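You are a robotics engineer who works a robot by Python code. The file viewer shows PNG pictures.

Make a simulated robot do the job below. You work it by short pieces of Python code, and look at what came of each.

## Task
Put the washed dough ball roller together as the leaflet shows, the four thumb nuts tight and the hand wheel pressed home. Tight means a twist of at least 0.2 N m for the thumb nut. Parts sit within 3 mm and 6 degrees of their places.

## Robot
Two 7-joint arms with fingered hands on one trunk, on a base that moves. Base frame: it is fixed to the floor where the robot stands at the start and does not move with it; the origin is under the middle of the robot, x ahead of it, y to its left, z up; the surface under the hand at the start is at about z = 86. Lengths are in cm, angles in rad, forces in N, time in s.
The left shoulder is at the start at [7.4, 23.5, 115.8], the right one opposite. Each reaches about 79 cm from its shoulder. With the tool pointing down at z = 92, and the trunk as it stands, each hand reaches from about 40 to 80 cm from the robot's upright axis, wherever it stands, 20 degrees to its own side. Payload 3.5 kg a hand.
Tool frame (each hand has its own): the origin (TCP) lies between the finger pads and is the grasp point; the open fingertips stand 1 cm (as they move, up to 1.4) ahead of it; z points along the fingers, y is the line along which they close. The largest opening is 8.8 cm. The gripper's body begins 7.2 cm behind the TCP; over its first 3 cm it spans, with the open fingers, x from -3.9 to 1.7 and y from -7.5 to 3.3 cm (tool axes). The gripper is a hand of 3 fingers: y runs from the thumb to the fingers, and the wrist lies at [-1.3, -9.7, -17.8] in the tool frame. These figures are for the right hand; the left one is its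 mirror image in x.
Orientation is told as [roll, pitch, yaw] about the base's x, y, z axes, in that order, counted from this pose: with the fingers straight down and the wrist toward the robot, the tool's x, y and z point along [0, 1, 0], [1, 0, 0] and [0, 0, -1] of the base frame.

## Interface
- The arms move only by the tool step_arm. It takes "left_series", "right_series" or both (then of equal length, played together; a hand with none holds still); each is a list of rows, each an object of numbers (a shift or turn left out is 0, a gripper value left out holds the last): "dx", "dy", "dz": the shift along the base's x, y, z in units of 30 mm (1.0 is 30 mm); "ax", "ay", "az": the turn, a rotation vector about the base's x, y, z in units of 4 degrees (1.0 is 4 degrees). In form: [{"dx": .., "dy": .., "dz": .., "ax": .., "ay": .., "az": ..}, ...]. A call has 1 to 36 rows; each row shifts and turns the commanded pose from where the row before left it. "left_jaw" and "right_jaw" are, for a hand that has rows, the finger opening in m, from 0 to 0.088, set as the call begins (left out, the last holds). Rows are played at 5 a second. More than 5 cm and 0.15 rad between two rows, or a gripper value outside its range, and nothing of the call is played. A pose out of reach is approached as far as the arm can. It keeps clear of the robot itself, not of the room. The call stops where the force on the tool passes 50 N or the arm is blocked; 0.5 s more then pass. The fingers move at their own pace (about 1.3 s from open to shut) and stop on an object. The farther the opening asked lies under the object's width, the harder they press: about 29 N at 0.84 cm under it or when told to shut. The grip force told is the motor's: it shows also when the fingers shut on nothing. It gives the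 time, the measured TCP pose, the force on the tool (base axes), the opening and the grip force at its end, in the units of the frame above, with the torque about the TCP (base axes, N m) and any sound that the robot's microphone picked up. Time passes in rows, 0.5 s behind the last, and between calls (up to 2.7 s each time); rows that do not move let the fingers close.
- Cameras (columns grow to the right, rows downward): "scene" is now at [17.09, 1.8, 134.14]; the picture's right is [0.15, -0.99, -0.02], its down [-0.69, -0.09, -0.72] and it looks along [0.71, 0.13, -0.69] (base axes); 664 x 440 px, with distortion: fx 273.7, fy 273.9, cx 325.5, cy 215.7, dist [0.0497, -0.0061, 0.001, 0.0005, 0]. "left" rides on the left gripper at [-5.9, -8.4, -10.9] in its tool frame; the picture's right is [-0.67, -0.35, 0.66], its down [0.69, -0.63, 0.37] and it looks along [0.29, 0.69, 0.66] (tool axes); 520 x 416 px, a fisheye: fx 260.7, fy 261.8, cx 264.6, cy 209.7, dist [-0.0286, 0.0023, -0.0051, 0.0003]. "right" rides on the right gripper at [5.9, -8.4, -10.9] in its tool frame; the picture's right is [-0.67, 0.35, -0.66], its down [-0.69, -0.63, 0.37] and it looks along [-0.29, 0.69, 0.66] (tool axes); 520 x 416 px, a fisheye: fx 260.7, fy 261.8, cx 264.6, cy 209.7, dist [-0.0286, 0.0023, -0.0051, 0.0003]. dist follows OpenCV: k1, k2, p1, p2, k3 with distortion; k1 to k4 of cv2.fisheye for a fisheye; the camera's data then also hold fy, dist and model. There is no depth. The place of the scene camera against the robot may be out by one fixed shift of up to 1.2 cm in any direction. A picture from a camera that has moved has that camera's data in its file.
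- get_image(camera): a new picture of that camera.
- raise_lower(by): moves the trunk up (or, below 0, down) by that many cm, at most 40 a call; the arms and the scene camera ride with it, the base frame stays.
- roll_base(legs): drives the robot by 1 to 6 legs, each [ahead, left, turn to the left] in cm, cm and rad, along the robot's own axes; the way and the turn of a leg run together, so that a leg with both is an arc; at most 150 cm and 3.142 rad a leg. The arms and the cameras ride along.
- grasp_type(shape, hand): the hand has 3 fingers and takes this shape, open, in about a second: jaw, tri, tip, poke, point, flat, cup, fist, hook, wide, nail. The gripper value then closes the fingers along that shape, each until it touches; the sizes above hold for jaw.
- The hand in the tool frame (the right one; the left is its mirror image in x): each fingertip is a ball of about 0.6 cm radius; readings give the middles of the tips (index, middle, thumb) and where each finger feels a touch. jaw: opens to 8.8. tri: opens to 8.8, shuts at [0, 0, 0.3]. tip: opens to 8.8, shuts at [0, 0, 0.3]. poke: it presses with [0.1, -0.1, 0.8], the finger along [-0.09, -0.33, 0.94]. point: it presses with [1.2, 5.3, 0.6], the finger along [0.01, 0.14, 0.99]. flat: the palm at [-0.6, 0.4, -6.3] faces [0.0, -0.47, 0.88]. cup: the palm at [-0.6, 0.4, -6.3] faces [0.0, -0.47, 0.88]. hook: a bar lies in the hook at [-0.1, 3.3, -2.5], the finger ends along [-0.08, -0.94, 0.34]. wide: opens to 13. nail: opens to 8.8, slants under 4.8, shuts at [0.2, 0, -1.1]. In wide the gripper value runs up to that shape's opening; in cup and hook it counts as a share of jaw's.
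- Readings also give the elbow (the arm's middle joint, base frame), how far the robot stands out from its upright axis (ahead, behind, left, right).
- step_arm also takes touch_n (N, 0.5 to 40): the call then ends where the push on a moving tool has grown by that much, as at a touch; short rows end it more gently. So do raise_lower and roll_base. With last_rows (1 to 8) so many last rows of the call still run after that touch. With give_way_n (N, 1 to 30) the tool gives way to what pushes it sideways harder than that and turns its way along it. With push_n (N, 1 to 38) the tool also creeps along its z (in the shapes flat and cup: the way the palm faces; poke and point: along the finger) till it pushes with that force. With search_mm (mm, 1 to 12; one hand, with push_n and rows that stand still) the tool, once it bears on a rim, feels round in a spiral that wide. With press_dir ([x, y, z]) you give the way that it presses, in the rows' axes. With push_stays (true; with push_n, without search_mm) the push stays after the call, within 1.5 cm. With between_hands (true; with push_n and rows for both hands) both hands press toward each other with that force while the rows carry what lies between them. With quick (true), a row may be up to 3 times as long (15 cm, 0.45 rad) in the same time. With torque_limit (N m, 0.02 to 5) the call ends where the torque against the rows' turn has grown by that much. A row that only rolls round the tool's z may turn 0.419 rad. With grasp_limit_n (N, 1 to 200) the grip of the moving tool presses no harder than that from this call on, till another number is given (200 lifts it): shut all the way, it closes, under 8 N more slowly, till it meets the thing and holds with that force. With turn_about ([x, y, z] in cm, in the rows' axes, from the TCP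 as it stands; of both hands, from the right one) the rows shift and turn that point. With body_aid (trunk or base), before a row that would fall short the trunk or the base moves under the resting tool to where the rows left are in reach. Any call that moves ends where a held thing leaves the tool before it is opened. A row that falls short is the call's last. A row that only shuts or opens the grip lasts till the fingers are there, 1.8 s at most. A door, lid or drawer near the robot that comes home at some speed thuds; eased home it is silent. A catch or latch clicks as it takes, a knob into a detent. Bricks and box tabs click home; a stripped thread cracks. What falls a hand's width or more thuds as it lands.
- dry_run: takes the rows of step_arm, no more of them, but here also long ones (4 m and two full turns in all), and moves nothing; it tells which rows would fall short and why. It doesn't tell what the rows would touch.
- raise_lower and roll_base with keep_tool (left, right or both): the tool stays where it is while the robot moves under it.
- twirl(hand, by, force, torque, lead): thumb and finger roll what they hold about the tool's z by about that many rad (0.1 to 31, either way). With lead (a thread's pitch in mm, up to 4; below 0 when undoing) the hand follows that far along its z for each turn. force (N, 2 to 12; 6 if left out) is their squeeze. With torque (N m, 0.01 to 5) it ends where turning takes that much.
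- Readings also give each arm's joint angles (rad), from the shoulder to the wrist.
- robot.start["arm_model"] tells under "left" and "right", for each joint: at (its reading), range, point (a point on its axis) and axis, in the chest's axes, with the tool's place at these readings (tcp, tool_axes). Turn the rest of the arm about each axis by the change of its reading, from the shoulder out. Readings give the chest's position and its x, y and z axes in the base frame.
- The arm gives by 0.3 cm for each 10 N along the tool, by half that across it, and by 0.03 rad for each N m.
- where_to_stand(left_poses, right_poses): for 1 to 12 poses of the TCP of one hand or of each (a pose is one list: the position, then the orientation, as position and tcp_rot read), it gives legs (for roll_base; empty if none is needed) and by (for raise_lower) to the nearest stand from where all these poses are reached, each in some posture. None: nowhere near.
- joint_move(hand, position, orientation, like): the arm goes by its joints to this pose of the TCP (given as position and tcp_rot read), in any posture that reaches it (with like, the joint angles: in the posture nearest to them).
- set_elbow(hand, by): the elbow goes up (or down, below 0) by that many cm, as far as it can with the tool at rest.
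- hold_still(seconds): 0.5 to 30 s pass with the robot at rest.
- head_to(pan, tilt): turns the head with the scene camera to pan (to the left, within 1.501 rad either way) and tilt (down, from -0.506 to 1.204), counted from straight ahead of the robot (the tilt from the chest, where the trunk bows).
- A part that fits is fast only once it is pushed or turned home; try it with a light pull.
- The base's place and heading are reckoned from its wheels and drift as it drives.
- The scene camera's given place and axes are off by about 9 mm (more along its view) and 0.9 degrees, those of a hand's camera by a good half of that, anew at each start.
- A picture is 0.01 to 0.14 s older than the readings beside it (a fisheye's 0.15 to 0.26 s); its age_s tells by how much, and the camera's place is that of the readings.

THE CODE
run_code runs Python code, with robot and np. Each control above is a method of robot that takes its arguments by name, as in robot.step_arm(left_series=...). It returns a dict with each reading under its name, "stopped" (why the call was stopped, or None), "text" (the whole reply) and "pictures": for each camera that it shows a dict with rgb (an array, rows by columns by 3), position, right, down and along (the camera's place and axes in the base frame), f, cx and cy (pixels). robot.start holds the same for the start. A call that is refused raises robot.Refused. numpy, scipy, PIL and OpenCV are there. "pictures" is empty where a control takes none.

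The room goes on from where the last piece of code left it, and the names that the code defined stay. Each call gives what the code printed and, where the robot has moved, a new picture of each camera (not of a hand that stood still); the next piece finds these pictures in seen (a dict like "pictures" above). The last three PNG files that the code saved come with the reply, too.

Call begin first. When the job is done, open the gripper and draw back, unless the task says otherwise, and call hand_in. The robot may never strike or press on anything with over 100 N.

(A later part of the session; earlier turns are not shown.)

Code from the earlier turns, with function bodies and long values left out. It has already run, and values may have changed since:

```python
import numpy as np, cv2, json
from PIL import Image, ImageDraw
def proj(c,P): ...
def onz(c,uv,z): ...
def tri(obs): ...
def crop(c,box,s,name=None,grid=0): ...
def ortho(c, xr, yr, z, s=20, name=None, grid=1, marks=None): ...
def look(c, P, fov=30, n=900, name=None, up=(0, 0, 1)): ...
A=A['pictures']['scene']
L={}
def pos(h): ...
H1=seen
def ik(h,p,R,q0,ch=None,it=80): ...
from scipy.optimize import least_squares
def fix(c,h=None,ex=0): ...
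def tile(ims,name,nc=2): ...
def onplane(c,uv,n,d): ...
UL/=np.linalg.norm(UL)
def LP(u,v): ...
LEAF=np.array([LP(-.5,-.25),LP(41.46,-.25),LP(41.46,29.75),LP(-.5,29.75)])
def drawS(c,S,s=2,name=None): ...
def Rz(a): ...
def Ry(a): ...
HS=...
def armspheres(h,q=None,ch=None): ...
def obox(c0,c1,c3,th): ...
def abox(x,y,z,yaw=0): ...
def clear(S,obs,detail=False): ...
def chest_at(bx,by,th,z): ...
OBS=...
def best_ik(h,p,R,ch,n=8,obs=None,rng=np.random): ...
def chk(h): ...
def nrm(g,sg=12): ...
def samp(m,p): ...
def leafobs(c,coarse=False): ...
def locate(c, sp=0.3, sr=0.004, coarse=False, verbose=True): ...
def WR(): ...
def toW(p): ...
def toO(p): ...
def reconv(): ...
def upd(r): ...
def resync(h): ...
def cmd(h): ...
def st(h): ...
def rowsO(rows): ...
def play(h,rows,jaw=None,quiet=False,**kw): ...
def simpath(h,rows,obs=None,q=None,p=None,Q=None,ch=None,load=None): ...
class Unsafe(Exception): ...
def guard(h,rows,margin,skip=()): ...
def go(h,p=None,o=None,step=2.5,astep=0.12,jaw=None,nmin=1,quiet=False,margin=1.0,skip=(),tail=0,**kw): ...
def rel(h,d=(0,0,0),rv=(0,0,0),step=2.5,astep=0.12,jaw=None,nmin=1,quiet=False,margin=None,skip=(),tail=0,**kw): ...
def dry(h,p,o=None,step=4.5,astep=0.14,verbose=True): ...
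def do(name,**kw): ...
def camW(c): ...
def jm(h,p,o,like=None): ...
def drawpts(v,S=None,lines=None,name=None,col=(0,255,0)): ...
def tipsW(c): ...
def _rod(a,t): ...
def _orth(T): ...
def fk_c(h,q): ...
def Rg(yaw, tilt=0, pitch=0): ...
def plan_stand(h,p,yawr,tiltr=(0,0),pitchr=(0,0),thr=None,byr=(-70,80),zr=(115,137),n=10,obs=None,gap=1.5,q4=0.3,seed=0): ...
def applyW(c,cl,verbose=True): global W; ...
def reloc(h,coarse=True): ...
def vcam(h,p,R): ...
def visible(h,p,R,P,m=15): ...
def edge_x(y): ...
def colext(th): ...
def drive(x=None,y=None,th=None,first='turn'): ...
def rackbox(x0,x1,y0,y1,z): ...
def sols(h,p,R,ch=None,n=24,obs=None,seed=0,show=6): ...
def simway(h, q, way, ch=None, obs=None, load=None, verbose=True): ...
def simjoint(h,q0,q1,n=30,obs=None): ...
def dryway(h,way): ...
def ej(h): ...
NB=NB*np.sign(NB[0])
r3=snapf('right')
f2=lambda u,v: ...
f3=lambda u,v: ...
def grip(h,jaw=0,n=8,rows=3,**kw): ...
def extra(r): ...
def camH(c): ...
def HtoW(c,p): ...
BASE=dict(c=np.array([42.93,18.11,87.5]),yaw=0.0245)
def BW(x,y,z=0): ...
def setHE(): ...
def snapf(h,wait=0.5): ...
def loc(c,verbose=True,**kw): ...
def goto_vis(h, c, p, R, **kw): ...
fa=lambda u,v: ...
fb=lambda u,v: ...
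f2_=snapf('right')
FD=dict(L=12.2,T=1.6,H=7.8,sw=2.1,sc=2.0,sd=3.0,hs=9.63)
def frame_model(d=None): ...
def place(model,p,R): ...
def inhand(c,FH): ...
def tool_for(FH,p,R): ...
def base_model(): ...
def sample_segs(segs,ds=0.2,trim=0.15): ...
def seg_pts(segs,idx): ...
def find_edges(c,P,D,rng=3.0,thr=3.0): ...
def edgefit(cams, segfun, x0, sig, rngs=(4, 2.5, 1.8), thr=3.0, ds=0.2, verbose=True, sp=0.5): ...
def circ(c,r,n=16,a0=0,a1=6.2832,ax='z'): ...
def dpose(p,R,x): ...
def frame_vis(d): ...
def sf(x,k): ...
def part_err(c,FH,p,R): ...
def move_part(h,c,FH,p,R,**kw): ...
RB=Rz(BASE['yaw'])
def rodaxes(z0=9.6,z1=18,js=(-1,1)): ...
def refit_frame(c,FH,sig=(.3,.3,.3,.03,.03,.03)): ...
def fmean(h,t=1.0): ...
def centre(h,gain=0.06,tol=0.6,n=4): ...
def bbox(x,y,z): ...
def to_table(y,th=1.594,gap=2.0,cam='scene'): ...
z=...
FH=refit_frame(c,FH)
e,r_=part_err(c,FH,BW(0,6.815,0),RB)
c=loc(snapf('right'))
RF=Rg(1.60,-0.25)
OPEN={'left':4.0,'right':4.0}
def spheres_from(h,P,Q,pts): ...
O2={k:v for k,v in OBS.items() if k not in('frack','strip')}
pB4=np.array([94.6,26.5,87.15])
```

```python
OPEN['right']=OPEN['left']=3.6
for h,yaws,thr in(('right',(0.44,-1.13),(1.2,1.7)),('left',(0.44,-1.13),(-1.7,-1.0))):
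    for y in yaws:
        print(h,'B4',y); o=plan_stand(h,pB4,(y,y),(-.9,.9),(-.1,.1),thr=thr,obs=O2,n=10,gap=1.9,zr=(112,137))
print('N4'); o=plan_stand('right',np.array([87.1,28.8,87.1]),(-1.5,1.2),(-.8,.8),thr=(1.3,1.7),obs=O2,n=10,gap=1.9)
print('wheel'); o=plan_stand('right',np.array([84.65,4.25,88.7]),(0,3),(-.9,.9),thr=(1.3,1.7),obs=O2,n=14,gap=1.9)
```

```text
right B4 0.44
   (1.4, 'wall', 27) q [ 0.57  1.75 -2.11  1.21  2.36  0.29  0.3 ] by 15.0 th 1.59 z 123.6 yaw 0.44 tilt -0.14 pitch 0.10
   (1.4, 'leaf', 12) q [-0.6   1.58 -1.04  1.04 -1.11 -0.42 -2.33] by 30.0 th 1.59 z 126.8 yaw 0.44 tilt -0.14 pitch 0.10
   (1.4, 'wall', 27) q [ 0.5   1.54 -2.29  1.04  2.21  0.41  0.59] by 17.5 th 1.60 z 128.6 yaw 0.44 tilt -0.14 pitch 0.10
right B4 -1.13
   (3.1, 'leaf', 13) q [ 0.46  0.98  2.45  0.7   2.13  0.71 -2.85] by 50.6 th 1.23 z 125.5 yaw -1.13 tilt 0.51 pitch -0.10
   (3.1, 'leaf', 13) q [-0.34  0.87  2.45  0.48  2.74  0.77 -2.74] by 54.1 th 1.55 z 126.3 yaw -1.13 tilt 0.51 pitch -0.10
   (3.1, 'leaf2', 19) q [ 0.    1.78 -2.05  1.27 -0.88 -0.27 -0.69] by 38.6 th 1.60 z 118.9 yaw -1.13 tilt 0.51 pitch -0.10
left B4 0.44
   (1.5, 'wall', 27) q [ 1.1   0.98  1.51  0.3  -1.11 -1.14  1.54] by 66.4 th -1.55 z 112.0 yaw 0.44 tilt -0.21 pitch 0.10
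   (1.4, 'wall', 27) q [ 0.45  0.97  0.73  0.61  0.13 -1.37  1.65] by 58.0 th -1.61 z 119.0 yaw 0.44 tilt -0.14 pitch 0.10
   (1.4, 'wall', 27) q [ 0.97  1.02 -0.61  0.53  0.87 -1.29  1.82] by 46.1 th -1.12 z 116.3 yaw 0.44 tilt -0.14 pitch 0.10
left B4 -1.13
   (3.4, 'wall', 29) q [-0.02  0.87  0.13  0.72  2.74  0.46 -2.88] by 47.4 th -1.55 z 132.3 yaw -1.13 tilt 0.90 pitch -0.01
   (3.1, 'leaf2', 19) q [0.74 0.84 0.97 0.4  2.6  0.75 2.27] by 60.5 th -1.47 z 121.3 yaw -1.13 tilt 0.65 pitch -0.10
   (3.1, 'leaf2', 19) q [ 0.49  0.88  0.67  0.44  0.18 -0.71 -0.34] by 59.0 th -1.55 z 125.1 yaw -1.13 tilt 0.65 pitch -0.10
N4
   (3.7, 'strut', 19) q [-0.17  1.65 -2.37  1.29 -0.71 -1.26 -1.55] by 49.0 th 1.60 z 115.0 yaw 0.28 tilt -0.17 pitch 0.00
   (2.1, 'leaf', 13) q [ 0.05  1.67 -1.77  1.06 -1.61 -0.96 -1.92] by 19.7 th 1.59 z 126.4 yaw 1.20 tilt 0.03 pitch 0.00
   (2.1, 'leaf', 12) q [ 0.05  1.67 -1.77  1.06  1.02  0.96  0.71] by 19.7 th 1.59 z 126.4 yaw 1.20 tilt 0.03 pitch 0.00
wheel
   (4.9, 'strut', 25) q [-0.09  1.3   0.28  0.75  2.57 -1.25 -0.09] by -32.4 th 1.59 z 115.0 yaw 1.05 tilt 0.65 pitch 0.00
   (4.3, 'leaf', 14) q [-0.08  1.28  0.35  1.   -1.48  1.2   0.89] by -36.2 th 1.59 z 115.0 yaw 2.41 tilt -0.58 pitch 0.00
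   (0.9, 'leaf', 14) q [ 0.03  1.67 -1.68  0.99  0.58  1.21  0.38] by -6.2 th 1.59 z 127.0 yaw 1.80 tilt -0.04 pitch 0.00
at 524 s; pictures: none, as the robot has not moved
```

```python
del OBS['strut']
for nm,u in (('gusR',33.0),('gusL',9.0)):
    c0=LEAF[0]*[1,1,0]+UL*u+NB*11.3+[0,0,97]
    OBS[nm]=(c0,np.array([NB,-UL,[0,0,1]]).T,np.array([4.6,0.8,11])); print(c0+NB*4.6)
print(onz(f2_,[(114,73)],86.3),onz(r3,[(151,170),(224,88)],86.3))
O2={k:v for k,v in OBS.items() if k not in('frack','strip')}; O2['wall']=abox((102.8,110.3),(-100,100),(0,250),0.023)
for h,thr in(('right',(1.3,1.7)),('left',(-1.7,-1.2))):
    print(h,'B4'); o=plan_stand(h,pB4,(.44,.44),(-.6,.1),(-.05,.05),thr=thr,byr=(35,75),obs=O2,n=14,gap=1.7,zr=(110,137),q4=0.2)
```

```text
[74.67 -1.76 97.  ]
[70.73 21.92 97.  ]
[[72.65 23.26 86.3 ]] [[76.78 -1.37 86.3 ]
 [72.31 24.62 86.3 ]]
right B4
   (3.7, 'leaf2', 25) q [2.85 2.45 0.25 0.69 2.12 1.39 1.21] by 45.2 th 1.59 z 110.0 yaw 0.44 tilt -0.23 pitch 0.05
   (3.7, 'wall', 27) q [ 0.23  1.09  2.45  1.01  0.28 -1.67 -0.76] by 40.5 th 1.47 z 113.8 yaw 0.44 tilt -0.14 pitch 0.05
   (3.7, 'leaf', 12) q [-0.32  1.55 -2.45  0.9  -0.62 -1.4  -1.24] by 42.4 th 1.62 z 110.0 yaw 0.44 tilt -0.15 pitch 0.05
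left B4
   (3.9, 'wall', 27) q [ 1.21  1.29 -1.84  0.31 -1.73  1.06 -1.82] by 68.6 th -1.55 z 110.0 yaw 0.44 tilt -0.30 pitch 0.05
   (3.7, 'wall', 27) q [ 0.46  1.24 -0.27  0.84  1.   -1.4   1.93] by 47.0 th -1.33 z 117.7 yaw 0.44 tilt -0.14 pitch 0.05
   (3.7, 'wall', 27) q [ 0.94  1.63 -1.29  0.94 -2.24  1.26 -1.77] by 53.9 th -1.44 z 110.0 yaw 0.44 tilt -0.14 pitch 0.05
at 524 s; pictures: none, as the robot has not moved
```

```python
c0=LEAF[0]*[1,1,0]+UL*7.3+NB*11.3+[0,0,97]; OBS['gusL']=(c0,OBS['gusL'][1],OBS['gusL'][2])
go('right',(56,25,128),RF,quiet=True)
drive(-2,16.4); drive(-2,-42,1.594); do('head_to',pan=-1.0,tilt=0.6); reloc('scene'); st('right')
to_table(-42); reloc('scene'); st('right'); ej('right')
c=snapf('right'); ortho(c,(60,102),(-52,-15),87.4,s=24,name='a.png',grid=2);
```

```text
base [-2.42 16.61  1.6 ] gap 16.5 None
base [ -1.47 -43.31   1.61] gap 16.8 None
reloc scene n 243 rms 0.10 [0.22 0.75 0.01] [-0.24  0.04 -0.28]
W [0.0898, 0.5248, 0.004] base [ -1.28 -42.51   1.6 ]
right p [ 73.08 -33.52 127.96] rpy [-0.249, 0.002, 1.602] F [-0.18, 0.16, -0.21] T [0.02, -0.02, 0.0] w 3.18 gf 0.0 cl (24.9, 'leaf', 29)
base [  8.3  -41.99   1.6 ] gap 7.2 None
reloc scene n 255 rms 0.10 [-0.22  0.03  0.07] [-0.27  0.   -0.09]
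W [-0.0742, 0.5779, 0.0024] base [  7.7  -41.91   1.6 ]
base [ 13.29 -41.84   1.59] gap 2.2 None
reloc scene n 261 rms 0.09 [ 0.08 -0.02  0.06] [-0.25  0.04  0.03]
W [-0.0062, 0.5469, 0.0029] base [ 13.46 -41.95   1.59]
right p [ 87.51 -34.16 127.93] rpy [-0.252, -0.0, 1.587] F [-0.2, 0.27, 0.36] T [-0.01, 0.0, -0.01] w 3.18 gf 0.0 cl (11.3, 'wall', 21)
   q [0.03, 2.485, -1.73, 1.395, 0.489, 1.306, 0.607] elbow [ 58.07 -40.62 156.  ]
at 539 s; pictures: scene, right, left, a.png
```

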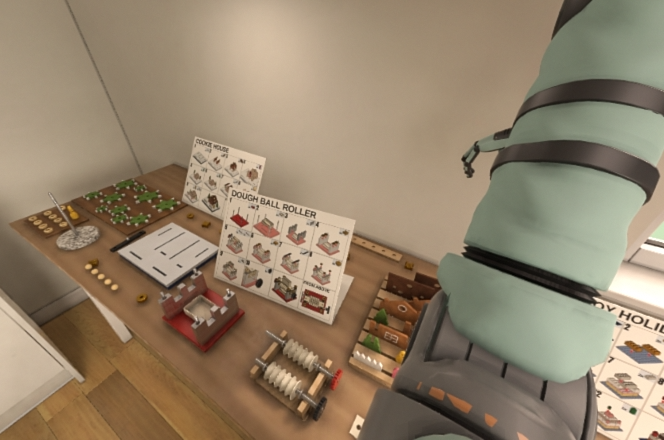

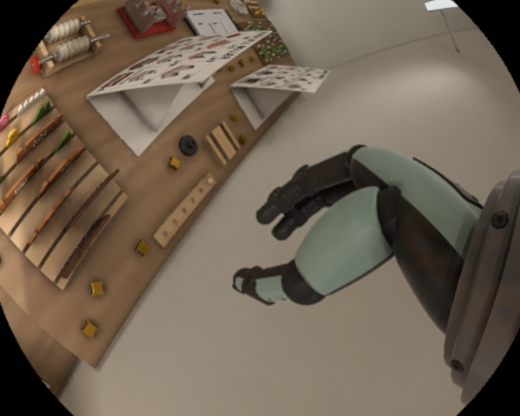

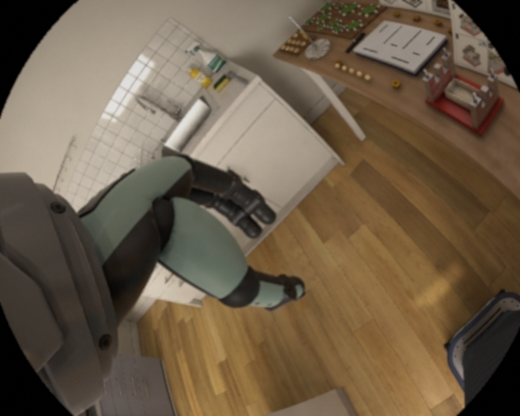

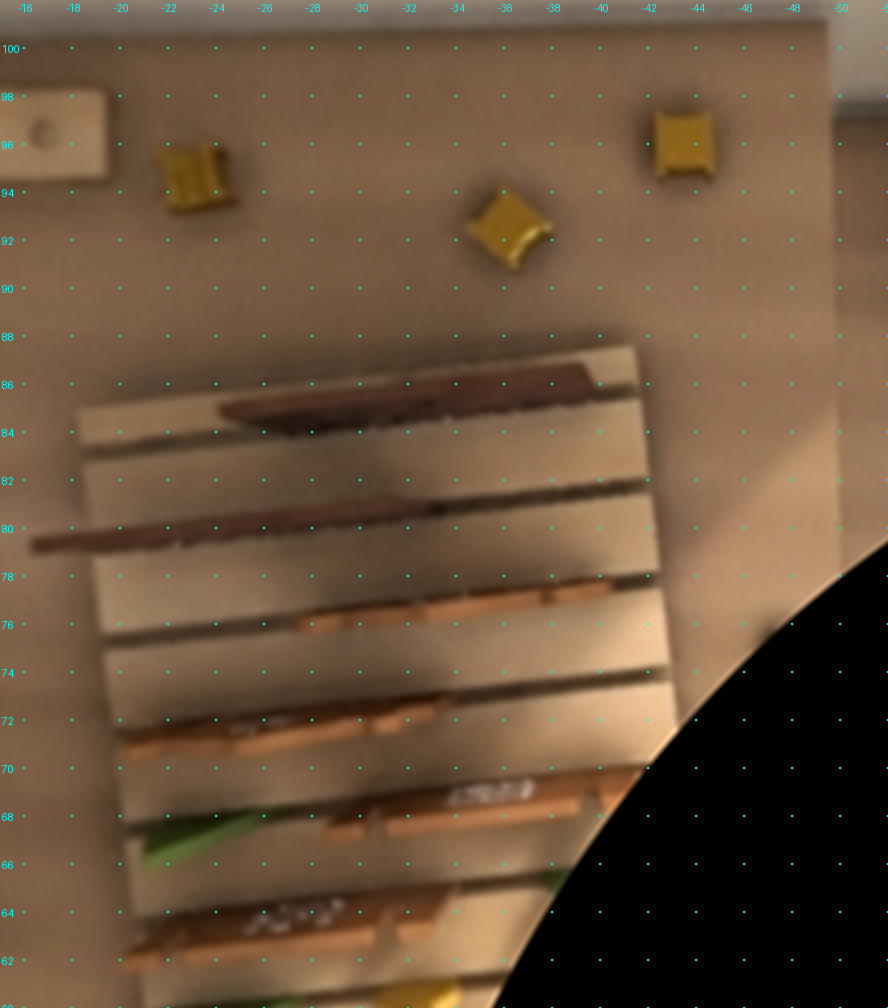

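```python
Af=fix(A,'scene'); Hf=fix(H1['scene'],'scene')
for n,a,b in [('TL',(292.5,81.5),(495,210)),('BL',(315.5,167.5),(493,289)),('TR',(373.5,67.5),(611,209)),('BR',(385,140),(607,290)),('sill',(286,69),(492,196))]:
    print(n,tri([(Af,a),(Hf,b)]))
crop(Af,(260,20,460,190),4,'a.png',grid=20); crop(Hf,(460,150,664,310),4,'b.png',grid=20);
```

```text
TL (array([ 93.83, -61.62, 101.98]), [array([-0.3,  0. ]), array([0.3, 0. ])])
BL (array([ 78.58, -61.63,  77.06]), [array([ 0.1, -0. ]), array([-0.2, -0.1])])
TR (array([  96.14, -103.97,  100.9 ]), [array([-0.2, -0. ]), array([0.4, 0.1])])
BR (array([  80.44, -103.54,   75.61]), [array([0.5, 0.1]), array([-0.8, -0.4])])
sill (array([101.59, -64.12, 103.24]), [array([-0.7,  0. ]), array([0.7, 0.1])])
at 539 s; pictures: a.png, b.png
```

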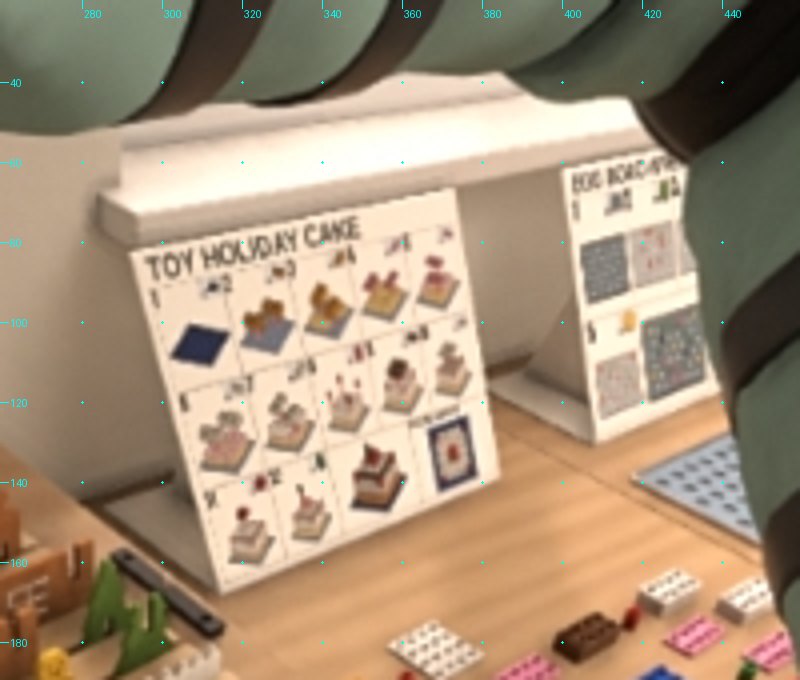

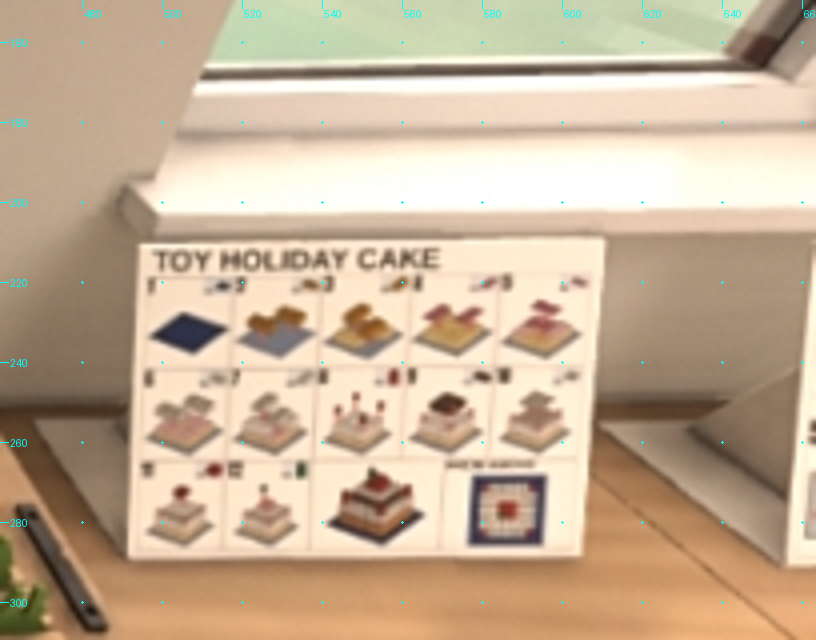

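```python
OBS['leaf3']=obox((78.3,-60,77),(80,-104,77),(93.5,-60,102.5),0.5); OBS['sill']=abox((94.5,106),(-200,-61),(99,106))
OBS['rack2']=rackbox(17,27,-1,-23,95.5); OBS['rack3']=rackbox(29.8,30.9,-7.5,-21.5,95.3); OBS['rack0']=rackbox(0,32,0.5,-23.6,88)
O2={k:v for k,v in OBS.items() if k not in('frack','strip','rack0')}; O2['wall']=abox((101.8,110.3),(-100,100),(0,250),0.023)
OPEN['right']=3.6
for nm,p,ys in (('B6',(94.4,-23.1,87.15),(0.1,1.67)),('B7',(92.3,-36.2,87.15),(-0.78,2.36,0.79)),('B8',(95.8,-43.5,87.15),(1.6,0.03))):
    for y in ys:
        print(nm,y); o=plan_stand('right',np.array(p),(y,y),(-.6,.6),thr=(1.594,1.594),byr=(-60,-10),obs=O2,n=6,gap=2,zr=(115,137))
```

```text
B6 0.1
   (3.4, 'wall', 23) q [0.61 0.72 2.17 0.76 1.75 0.68 2.88] by -38.2 th 1.59 z 132.0 yaw 0.10 tilt -0.30 pitch 0.00
   (3.4, 'wall', 23) q [-0.36  1.18 -1.17  0.49 -1.13  0.07 -2.52] by -11.0 th 1.59 z 136.8 yaw 0.10 tilt -0.30 pitch 0.00
   (3.4, 'wall', 23) q [ 0.19  1.67 -1.11  1.08  1.47 -0.84  1.6 ] by -41.8 th 1.59 z 122.6 yaw 0.10 tilt -0.30 pitch 0.00
B6 1.67
   (1.7, 'rack3', 25) q [0.21 1.29 2.13 0.3  2.55 1.95 0.74] by -39.9 th 1.59 z 115.0 yaw 1.67 tilt -0.06 pitch 0.00
   (1.7, 'rack3', 25) q [ 0.08  1.56 -1.67  0.3   0.37  1.59  0.79] by -39.8 th 1.59 z 115.0 yaw 1.67 tilt -0.06 pitch 0.00
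   (1.7, 'rack3', 25) q [ 0.2   1.54 -2.11  0.3   0.67  1.65  0.73] by -39.7 th 1.59 z 115.0 yaw 1.67 tilt -0.06 pitch 0.00
B7 -0.78
   (3.3, 'rack3', 21) q [ 0.37  1.3  -0.04  0.3   1.23 -2.09  1.81] by -48.1 th 1.59 z 116.3 yaw -0.78 tilt -0.60 pitch 0.00
   (3.3, 'rack3', 21) q [ 0.22  1.24  0.28  0.4   2.71  2.12 -2.79] by -45.3 th 1.59 z 117.8 yaw -0.78 tilt -0.60 pitch 0.00
   (3.3, 'rack3', 21) q [ 0.17  1.67 -1.13  0.72 -1.89  1.69 -2.35] by -41.8 th 1.59 z 115.1 yaw -0.78 tilt -0.60 pitch 0.00
B7 2.36
   (0.6, 'rack3', 23) q [ 0.26  1.3   2.34  0.3   0.64 -2.29 -1.69] by -53.4 th 1.59 z 115.0 yaw 2.36 tilt -0.35 pitch 0.00
   (0.6, 'rack3', 23) q [ 0.13  1.54 -1.83  0.3   0.33  1.91 -0.09] by -53.5 th 1.59 z 115.0 yaw 2.36 tilt -0.35 pitch 0.00
   (0.6, 'rack3', 23) q [ 0.02  1.54 -1.46  0.3   0.09  1.87 -0.03] by -53.6 th 1.59 z 115.0 yaw 2.36 tilt -0.35 pitch 0.00
B7 0.79
   (2.5, 'rack3', 24) q [0.23 1.03 2.25 0.3  2.74 1.35 1.76] by -55.6 th 1.59 z 127.9 yaw 0.79 tilt 0.39 pitch 0.00
   (2.5, 'rack3', 24) q [ 0.32  1.02  2.43  0.46  0.21 -1.48 -0.64] by -54.6 th 1.59 z 126.9 yaw 0.79 tilt 0.39 pitch 0.00
   (2.5, 'rack3', 24) q [-0.24  1.49 -0.87  0.68  0.25  0.84  1.79] by -55.3 th 1.59 z 123.8 yaw 0.79 tilt 0.39 pitch 0.00
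B8 1.6
   (3.4, 'rack3', 23) q [0.34 0.89 2.44 0.52 2.74 1.19 0.4 ] by -60.0 th 1.59 z 132.5 yaw 1.60 tilt -0.55 pitch 0.00
   (3.4, 'rack3', 23) q [ 0.9   1.11  2.44  1.19  0.05 -1.81 -1.94] by -59.8 th 1.59 z 116.0 yaw 1.60 tilt -0.55 pitch 0.00
   (2.6, 'wall', 20) q [ 0.11  1.58 -1.87  0.38  0.58  1.54  0.78] by -58.9 th 1.59 z 115.0 yaw 1.60 tilt -0.08 pitch 0.00
B8 0.03
   (2.3, 'wall', 23) q [0.36 0.87 2.44 0.38 2.38 0.54 2.69] by -59.8 th 1.59 z 136.3 yaw 0.03 tilt 0.21 pitch 0.00
   (2.3, 'wall', 23) q [-0.51  1.24 -0.46  0.73 -0.98  0.1  -2.79] by -47.1 th 1.59 z 133.5 yaw 0.03 tilt 0.21 pitch 0.00
   (2.3, 'wall', 23) q [-0.11  1.69 -1.1   1.11  1.03 -0.13  2.13] by -60.0 th 1.59 z 124.5 yaw 0.03 tilt 0.21 pitch 0.00
at 539 s; pictures: none, as the robot has not moved
```

```python
RB6=Rg(0.1,-0.2)
ch=chest_at(*L['base'],123)
q,e=ik('right',np.array([94.4,-23.1,87.0]),RB6,[0.19,1.67,-1.11,1.08,1.47,-0.84,1.6],ch); print(q,e,clear(armspheres('right',q,ch),OBS,True))
qs=simway('right',q,[((94.4,-23.1,87.0),RB6),((94,-23.1,100),RB6),((88,-24,116),RB6)],ch)
q2,e=ik('right',np.array([88,-24,127.]),RB6,qs[-1]); print(q2,e); simjoint('right',L['right_joint angles'],q2)
dry('right',(88,-24,127),RB6)
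```

```text
[ 0.15  1.68 -1.11  1.1   1.45 -0.71  1.63] 2.7267237674481453e-05 {'leaf': (np.float64(10.93989425967691), 18), 'leaf2': (np.float64(49.49175589697398), 25), 'wall': (np.float64(1.8202278596494592), 23), 'leaf3': (np.float64(33.00110091786423), 21), 'NR': (np.float64(49.81132658378749), 1), 'FR': (np.float64(42.4021267125747), 25), 'FL': (np.float64(51.84812501760792), 25), 'NL': (np.float64(58.59263131252048), 25), 'rollers': (np.float64(28.884572092573173), 3), 'rack0': (np.float64(4.397052262929897), 28), 'rack1': (np.float64(14.75807882835978), 18), 'rack2': (np.float64(4.111880361635584), 20), 'rack3': (np.float64(2.659650343022083), 21), 'strip': (np.float64(2.147329573931563), 29), 'fR': (np.float64(41.44477600683851), 25), 'fL': (np.float64(50.92261598346052), 25), 'frack': (np.float64(25.331812060797215), 25), 'gusR': (np.float64(13.752105106725145), 25), 'gusL': (np.float64(38.35906520538053), 25), 'sill': (np.float64(33.98222581569113), 13)}
   [ 94.  -23.1 100. ] (1.9, 'wall', 23) err 0.0 q [ 0.14  2.04 -1.1   1.33  1.75 -0.75  1.47]
   [ 88 -24 116] (2.9, 'wall', 23) err 0.0 q [ 0.27  2.5  -1.13  1.61  2.1  -0.9   1.3 ]
[ 0.19  2.45 -1.03  1.58  2.08 -0.98  1.36] 4.4909999724714924e-05
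  joint path (1.4, 'wall', 29) min [ 87.66 -34.62 127.  ] max [ 96.9  -24.   129.87]
['right hand would fall short: row 3, 4, 5, 6, 7, 8, 9, 10, 11 (row 3: joint 2 at its end (1 is at the shoulder); short by 1.0 cm and 0.122 rad; another posture of the arm reaches the last pose; with body_aid the robot looks for a place from which the rows are in reach)'] ((4.6, 'wall', 23), np.float64(0.282), array([-0.51,  2.54, -1.05,  1.25, -0.19,  0.85,  2.97]))
at 539 s; pictures: scene
```

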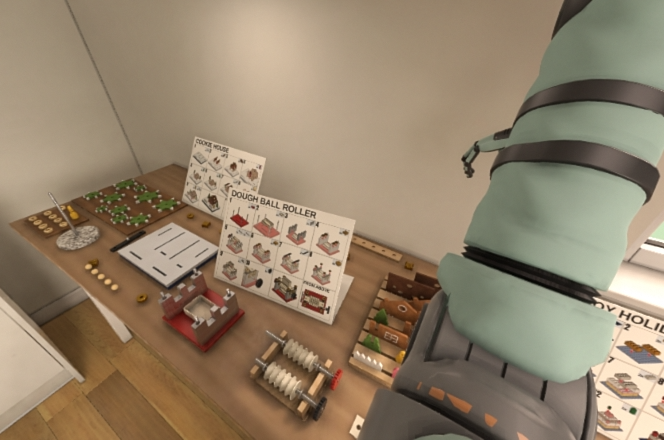

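```python
drive(-3,-42)
p=np.array([88,-24,127.])+np.r_[L['base'][:2]-[13.46,-41.95],0]
q2,e=ik('right',p,RB6,q2); w=simjoint('right',L['right_joint angles'],q2)
assert w[0]>8
jm('right',p,RB6,q2); ej('right')
do('grasp_type',shape='tip',hand='right'); rel('right',jaw=3.8,nmin=5,quiet=True)
to_table(-42)
do('raise_lower',by=123-L['chest position'][2]); reloc('scene'); st('right'); ej('right')
```

```text
base [ -2.94 -42.25   1.6 ] gap 18.4 None
  joint path (17.9, 'wall', 29) min [ 71.04 -34.37 127.  ] max [ 80.37 -24.3  130.05]
right p [ 71.52 -24.26 126.96] rpy [-0.199, 0.003, 0.098] F [0.3, -0.5, 0.4] T [0.0, 0.0, -0.02] w 3.18 gf 0.1 cl (19.1, 'leaf', 29)
   q [0.195, 2.463, -1.068, 1.581, 2.103, -0.955, 1.328] elbow [ 41.75 -40.77 156.11]
base [  7.88 -42.3    1.6 ] gap 7.6 None
reloc scene n 252 rms 0.09 [0.07 0.09 0.06] [-0.26  0.01 -0.14]
W [0.1519, 0.6771, 0.0004] base [  7.75 -41.88   1.59]
base [ 13.53 -41.87   1.59] gap 2.0 None
reloc scene n 282 rms 0.08 [0.1  0.03 0.11] [-0.26  0.04 -0.03]
W [0.2681, 0.7199, -0.0001] base [ 13.59 -41.83   1.59]
right p [ 88.07 -24.   116.11] rpy [-0.202, 0.003, 0.097] F [0.15, 0.26, 0.0] T [-0.04, 0.0, 0.02] w 3.76 gf 0.1 cl (8.0, 'wall', 23)
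   q [0.291, 2.506, -1.164, 1.607, 2.117, -0.899, 1.274] elbow [ 57.45 -39.62 145.48]
at 553 s; pictures: scene, right, left
```

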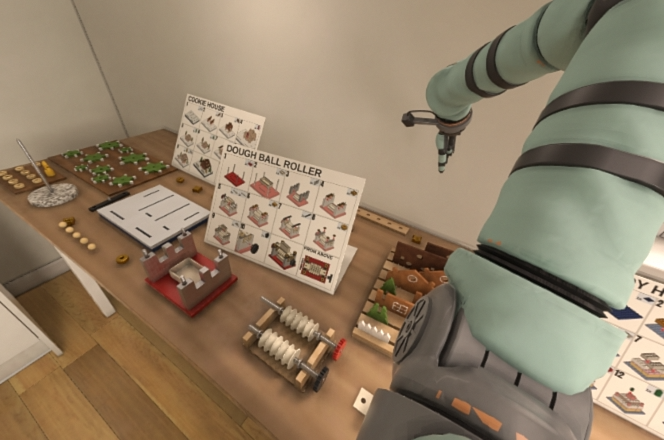

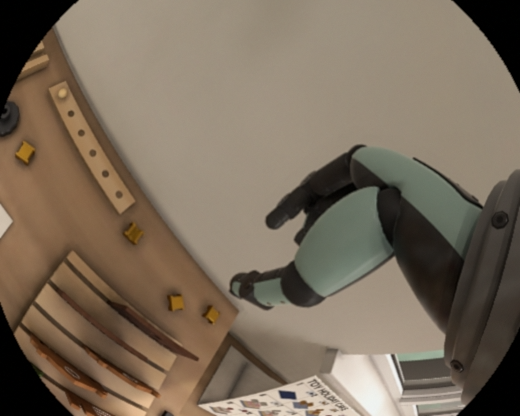

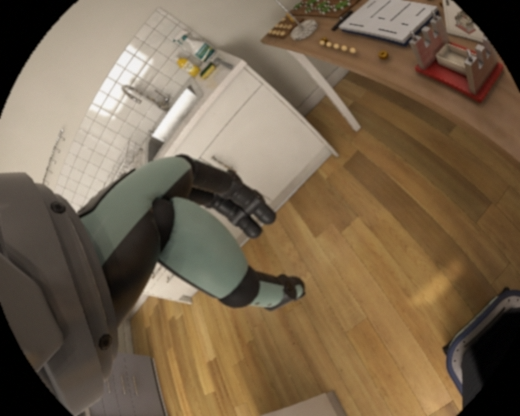

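```python
OPEN['right']=3.8
go('right',(92,-23.5,104),RB6,step=1.5,margin=2); ej('right'); b1=snapf('right')
go('right',(93.5,-24.5,93),RB6,step=1.2,margin=1.5); ej('right'); b2=snapf('right')
go('right',(93.0,-25.5,90.5),RB6,step=1.0,margin=1.5); b3=snapf('right')
tile([look(b,(94.5,-23.1,86.8),fov=16,n=600) for b in (b2,b3)]+[ortho(b,(91.5,97.5),(-26,-20),87.55,s=100,grid=1) for b in (b1,b3)],'a.png')
```

```text
right p [ 92.28 -23.49 104.03] rpy [-0.202, 0.003, 0.097] F [1.3, -0.2, 0.1] T [-0.01, -0.02, 0.0] w 3.76 gf 0.0 cl (4.0, 'wall', 23)
   q [0.155, 2.19, -1.148, 1.456, 1.843, -0.737, 1.44] elbow [ 63.39 -36.63 138.55]
right p [ 93.6  -24.4   92.89] rpy [-0.2, 0.004, 0.097] F [0.3, -0.1, 0.6] T [-0.01, 0.0, 0.02] w 3.76 gf 0.1 cl (2.6, 'wall', 23)
   q [0.093, 1.915, -1.143, 1.314, 1.557, -0.654, 1.628] elbow [ 66.32 -35.8  130.4 ]
right p [ 92.92 -25.45  90.48] rpy [-0.2, 0.003, 0.097] F [0.7, -0.6, -0.2] T [-0.02, 0.01, 0.02] w 3.76 gf 0.1 cl (2.6, 'rack3', 24)
at 561 s; pictures: scene, right, a.png
```

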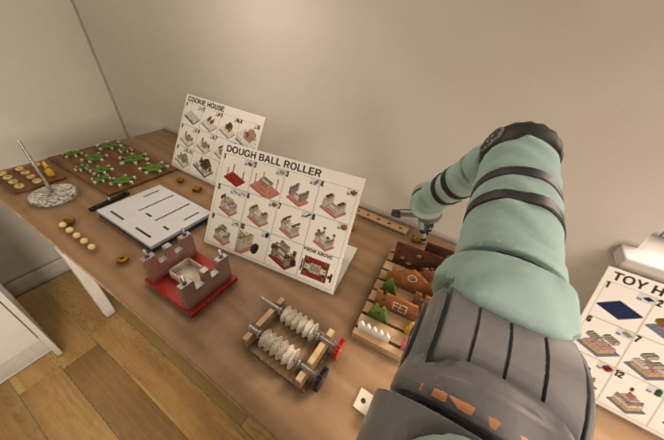

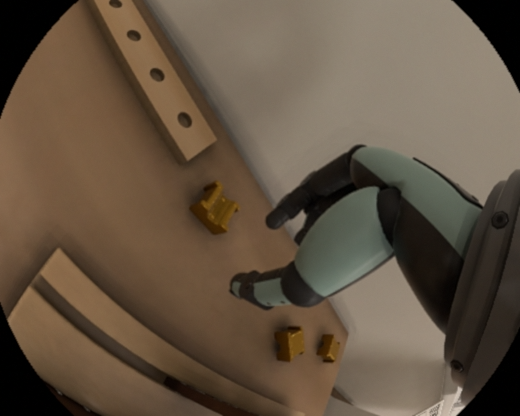

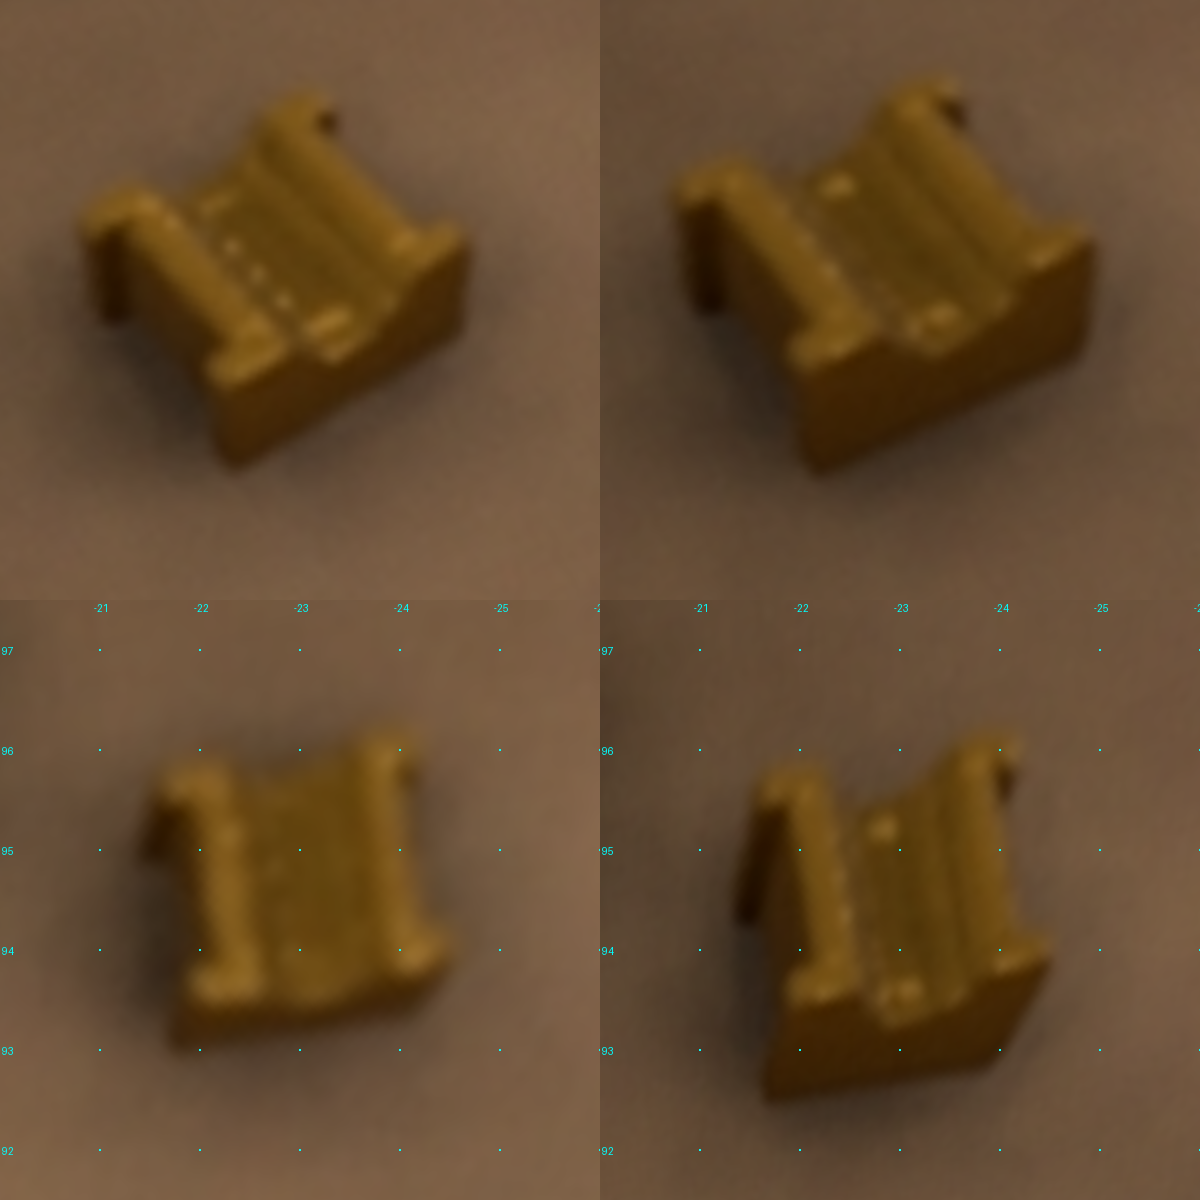

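```python
h9=r'''
def visible_pts(cp,P,boxes,spheres=()):
    # boxes: (centre,R,half) ; returns mask of points not hidden
    ok=np.ones(len(P),bool); D=cp-P; Ld=np.linalg.norm(D,axis=1); D=D/Ld[:,None]
    for c,R,hs in boxes:
        o=(P-c)@R; d=D@R; d=np.where(np.abs(d)<1e-9,1e-9,d); h=hs-0.015
        t1=(-h-o)/d; t2=(h-o)/d; lo=np.minimum(t1,t2).max(1); hi=np.maximum(t1,t2).min(1)
        ok&=~((hi>np.maximum(lo,0)+0.01)&(lo<Ld))
    for s in spheres:
        v=s[:3]-P; t=(v*D).sum(1).clip(0,None); ok&=np.linalg.norm(v-D*t[:,None],axis=1)>s[3]
    return ok
def vis_segs(c,segs,boxes,spheres=(),ds=0.12):
    out=[]
    for k,l in enumerate(segs):
        l=np.array(l,float)
        for i in range(len(l)-1):
            n=np.linalg.norm(l[i+1]-l[i]); m=max(1,int(round(n/ds))); out+=[(k,i,(j+.5)/m) for j in range(m)]
    P,_=seg_pts(segs,out); ok=visible_pts(np.array(c['position']),P,boxes,spheres)
    return [o for o,v in zip(out,ok) if v]
def handocc(c,grow=0.12):
    if 'tips' not in c: return []
    T=c['tips']; S=[]; sg=1 if c['hand']=='right' else -1; w=abs(T[0][1]-T[2][1])-1.2
    th=T[2]; a=np.array([th[0],th[1]-1.1+0.1*w,th[2]-1.2]); b=np.array([-.3*sg,-3.1-.17*w,-3.8]); d=np.array([0.3*sg,-2.6-.1*w,-7])
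    for p,q,r0,r1 in((th,a,.7,.9),(a,b,.9,1.0),(b,d,1.3,1.5)):
        for t in np.linspace(0,1,5): S.append(np.r_[c['tcp']+c['R']@(p*(1-t)+q*t),r0*(1-t)+r1*t+grow])
    for f in T[:2]:
        a=f+[0,1.0,-1.6]
        for t in np.linspace(0,1,4): S.append(np.r_[c['tcp']+c['R']@(f*(1-t)+a*t),.62+.15*t+grow])
    return S
def mfit(cams,mfun,x0,sig,rngs=(4,2.5,1.8),thr=3.0,ds=0.12,verbose=True,sp=0.5,occ=(),maskf=None):
    # mfun(x,k)->(segs,boxes) in world
    x=np.array(x0,float); x0=x.copy(); sig=np.array(sig,float)
    for rg in rngs:
        idx=[]
        for k,c in enumerate(cams):
            sg,bx=mfun(x,k); ii=vis_segs(c,sg,list(bx)+list(occ),handocc(c),ds); idx.append(ii)
        use=[k for k in range(len(cams)) if len(idx[k])>3]
        ob={k:find_edges(cams[k],*seg_pts(mfun(x,k)[0],idx[k]),rg,thr) for k in use}
        def res(x):
            r=[(((proj(cams[k],seg_pts(mfun(x,k)[0],idx[k])[0])-ob[k][0])*ob[k][1]).sum(1)*np.minimum(1,ob[k][3]/8)**.5)[ob[k][2]] for k in use]
            return np.r_[np.concatenate(r)/sp,3*(x-x0)/sig]
        def loss(z):
            rho=np.array([np.log1p(z),1/(1+z),-1/(1+z)**2]); n=len(x); rho[0,-n:]=z[-n:]; rho[1,-n:]=1; rho[2,-n:]=0; return rho
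        s=least_squares(res,x,loss=loss,x_scale=sig,max_nfev=20); x=s.x
    r=s.fun[:-len(x)]*sp
    if verbose: print('mfit n',len(r),'of',sum(map(len,idx)),'med|r| %.2f'%np.median(np.abs(r)),'x',np.round(x,3).tolist())
    return x
def pm(model,p,R):
    sg,bx=model; return [np.array(p)+np.array(l,float)@R.T for l in sg],[(np.array(p)+R@c,R@Q,hs) for c,Q,hs in bx]
def showm(c,models,P,fov=20,n=600,occ=(),gam=1.0):
    v=look(c,P,fov,n); im=Image.fromarray((255*(v['rgb']/255.)**gam).astype(np.uint8)); d=ImageDraw.Draw(im)
    bx=[b for m in models for b in m[1]]+list(occ)
    for m,col in zip(models,[(0,255,0),(0,255,255),(255,0,255),(255,255,255)]*5):
        ii=vis_segs(c,m[0],bx,handocc(c,0),0.06)
        if ii:
            for u in proj(v,seg_pts(m[0],ii)[0]): d.rectangle([u[0]-.5,u[1]-.5,u[0]+.5,u[1]+.5],fill=col)
    return im
def lbox(x,y,z): return (np.array([np.mean(x),np.mean(y),np.mean(z)]),np.eye(3),np.abs([x[1]-x[0],y[1]-y[0],z[1]-z[0]])/2)
def bearing(d,upper=False):
    # groove along local y, origin at the middle of the underside
    a=d['L']/2; w=d['W']/2; b=d['B']/2; i=a-d['F']; H=d['H']; g=d['G']/2; g2=g*0.45; zg=H-d['D']
    f=(lambda z:H-z) if upper else (lambda z:z)
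    sg=[]
    for s in(-1,1):
        side=[(s*w,-a),(s*w,-i),(s*b,-i),(s*b,i),(s*w,i),(s*w,a)]
        sg+=[[(x,y,f(z)) for x,y in side] for z in(0,H)]+[[(x,y,0),(x,y,H)] for x,y in side if abs(x)>b]
        sg+=[[(-w,s*a,f(0)),(w,s*a,f(0))],[(x,s*a,f(z)) for x,z in((-w,H),(-g,H),(-g2,zg),(g2,zg),(g,H),(w,H))],[(s*g,-a,f(H)),(s*g,a,f(H))]]
    bx=[lbox((-b,b),(-a,a),(f(0),f(zg)))]+[lbox((s*g,s*b),(-a,a),(0,H)) for s in(-1,1)]+[lbox((s*b-s*.1,s*w),(t*i,t*a),(0,H)) for s in(-1,1) for t in(-1,1)]+[lbox((s*(g+g2)/2,s*b),(-a,a),(f(0),f(H-d['D']/2))) for s in(-1,1)]
    return sg,bx
'''
open('h9.py','w').write(h9); exec(h9)
BD=dict(L=2.36,W=2.66,B=2.1,F=0.28,H=1.5,G=1.2,D=0.45); bk=list(BD)
cams=[b1,b2,b3]; p0=np.array([94.8,-23.03,86.05]); y0=0.13-np.pi/2
def mf(x,k):
    d={kk:BD[kk]+x[4+i] for i,kk in enumerate(bk)}
    return pm(bearing(d),p0+x[:3]+x[11+3*k:14+3*k],Rz(y0+x[3]))
x=mfit(cams,mf,np.zeros(20),[.3,.3,.2,.1]+[.15]*7+[.06]*9)
tile([showm(cams[k],[mf(x,k)],p0+[0,0,.7],16) for k in (1,2)],'a.png')
```

```text
mfit n 707 of 746 med|r| 0.31 x [0.091, -0.054, -0.001, 0.029, -0.02, -0.004, -0.034, 0.011, -0.107, 0.117, 0.042, -0.003, -0.025, 0.006, -0.001, 0.034, -0.011, 0.008, -0.011, 0.005]
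at 561 s; pictures: a.png
```

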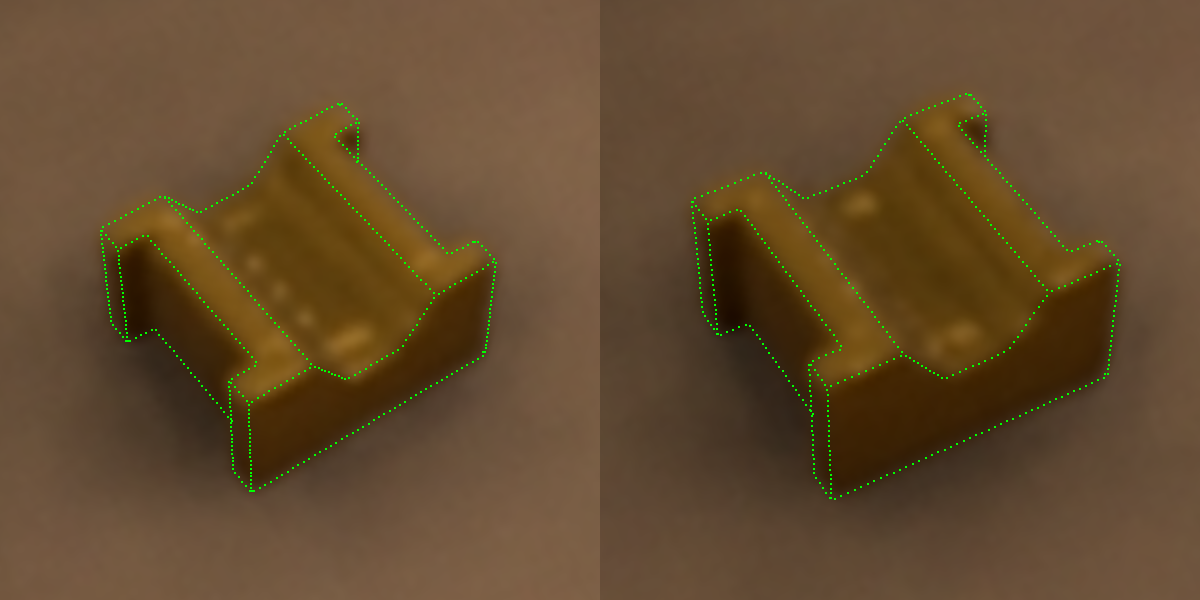

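```python
for i,kk in enumerate(bk): BD[kk]+=x[4+i]
LOW=bearing(BD); UPP=bearing(BD,True)
pB=p0+x[:3]; yB=y0+x[3]
def pinch_tcp(centre,R,ty=-0.08,tz=0.25): return np.array(centre)-R@np.array([0,ty,tz])
def pick(h,c,centre,R,opening,force=8,above=2.5,skip=(),margin=1.0):
    p=pinch_tcp(centre,R); OPEN[h]=opening
    goto_vis(h,c,p+[0,0,above],R,jaw=opening,step=0.8,nmin=3,margin=margin,skip=skip,quiet=True)
    r=rel(h,(0,0,-above),step=0.25,touch_n=3,margin=margin,skip=skip)
    if r['stopped']: return None
    pre=snapf(h); grip(h,0,force,6); return pre,snapf(h)
RG=Rg(yB+np.pi/2,-0.2)
o=pick('right',b3,pB+[0,0,0.68],RG,3.7,skip=('strip',))
if o:
    pre,g0=o
    PH=(g0['R'].T@(pB-g0['tcp']),g0['R'].T@Rz(yB))
    rel('right',(0,0,1.5),step=0.3); g1=snapf('right'); print(L['right_mean force'],L.get('right_touch'))
    tile([showm(g,[pm(LOW,*inhand(g,PH))],g['tcp'],24) for g in(pre,g0,g1)],'a.png',3)
```

```text
>> stopped in row 10 (right hand): the force on the tool changed by as much as was asked; the commanded pose now lies on the row's line, as far along as the tool got
right p [ 95.2  -22.84  87.19] rpy [-0.199, -0.002, 0.16] F [-0.3, -0.3, 0.8] T [0.02, 0.03, 0.01] w 3.73 gf 0.1 cl (1.1, 'wall', 23)
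at 565 s; pictures: scene, right
```

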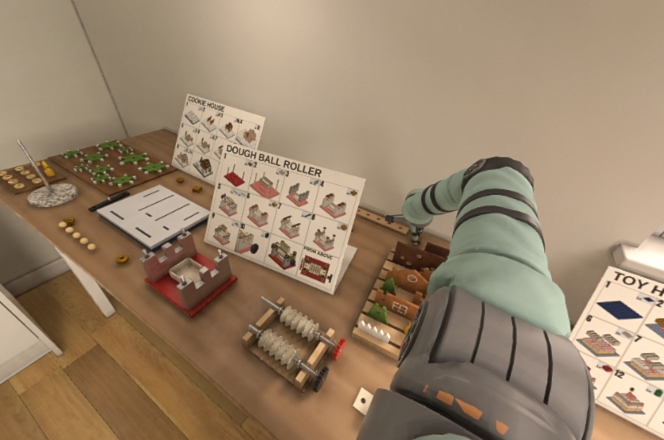

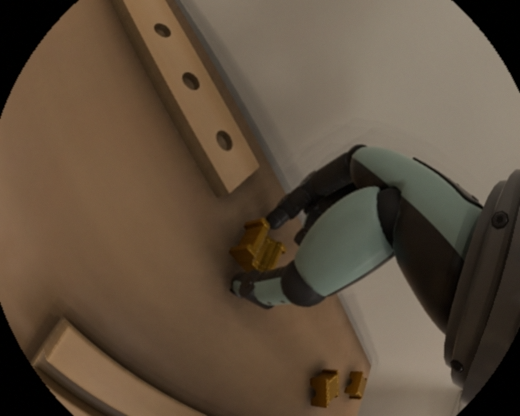

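```python
pre=snapf('right'); print(pre['tcp'],L['right_mean force'],L.get('right_touch'))
def fitpart(cams,model,p,R,sig=(.3,.3,.1,.004,.004,.08),occ=(),rngs=(6,3,1.8),verbose=True,thr=3.0):
    x=mfit(cams,lambda x,k: pm(model,*dpose(p,R,x)),np.zeros(6),sig,rngs=rngs,occ=occ,verbose=verbose,thr=thr); return dpose(p,R,x)
p1,R1=fitpart([pre],LOW,pB,Rz(yB)); print(p1,'in tool',pre['R'].T@(p1-pre['tcp']),tipsW(pre))
tile([showm(pre,[pm(LOW,p1,R1)],pre['tcp'],28,700),drawpts(look(pre,pre['tcp'],28,700),tipsW(pre))],'a.png')
```

```text
[ 95.16 -22.87  87.18] [0.03, 0.49, 0.74] [None, None, [0.38, -2.82, 1.06]]
mfit n 186 of 198 med|r| 0.34 x [-0.055, 0.124, 0.076, 0.0, -0.0, -0.005]
[ 95.   -23.01  86.13] in tool [ 0.1  -0.18  1.05] [[ 97.49 -22.59  86.96   0.6 ]
 [ 94.75 -22.92  91.27   0.6 ]
 [ 92.71 -23.4   86.86   0.6 ]]
at 566 s; pictures: scene, a.png
```

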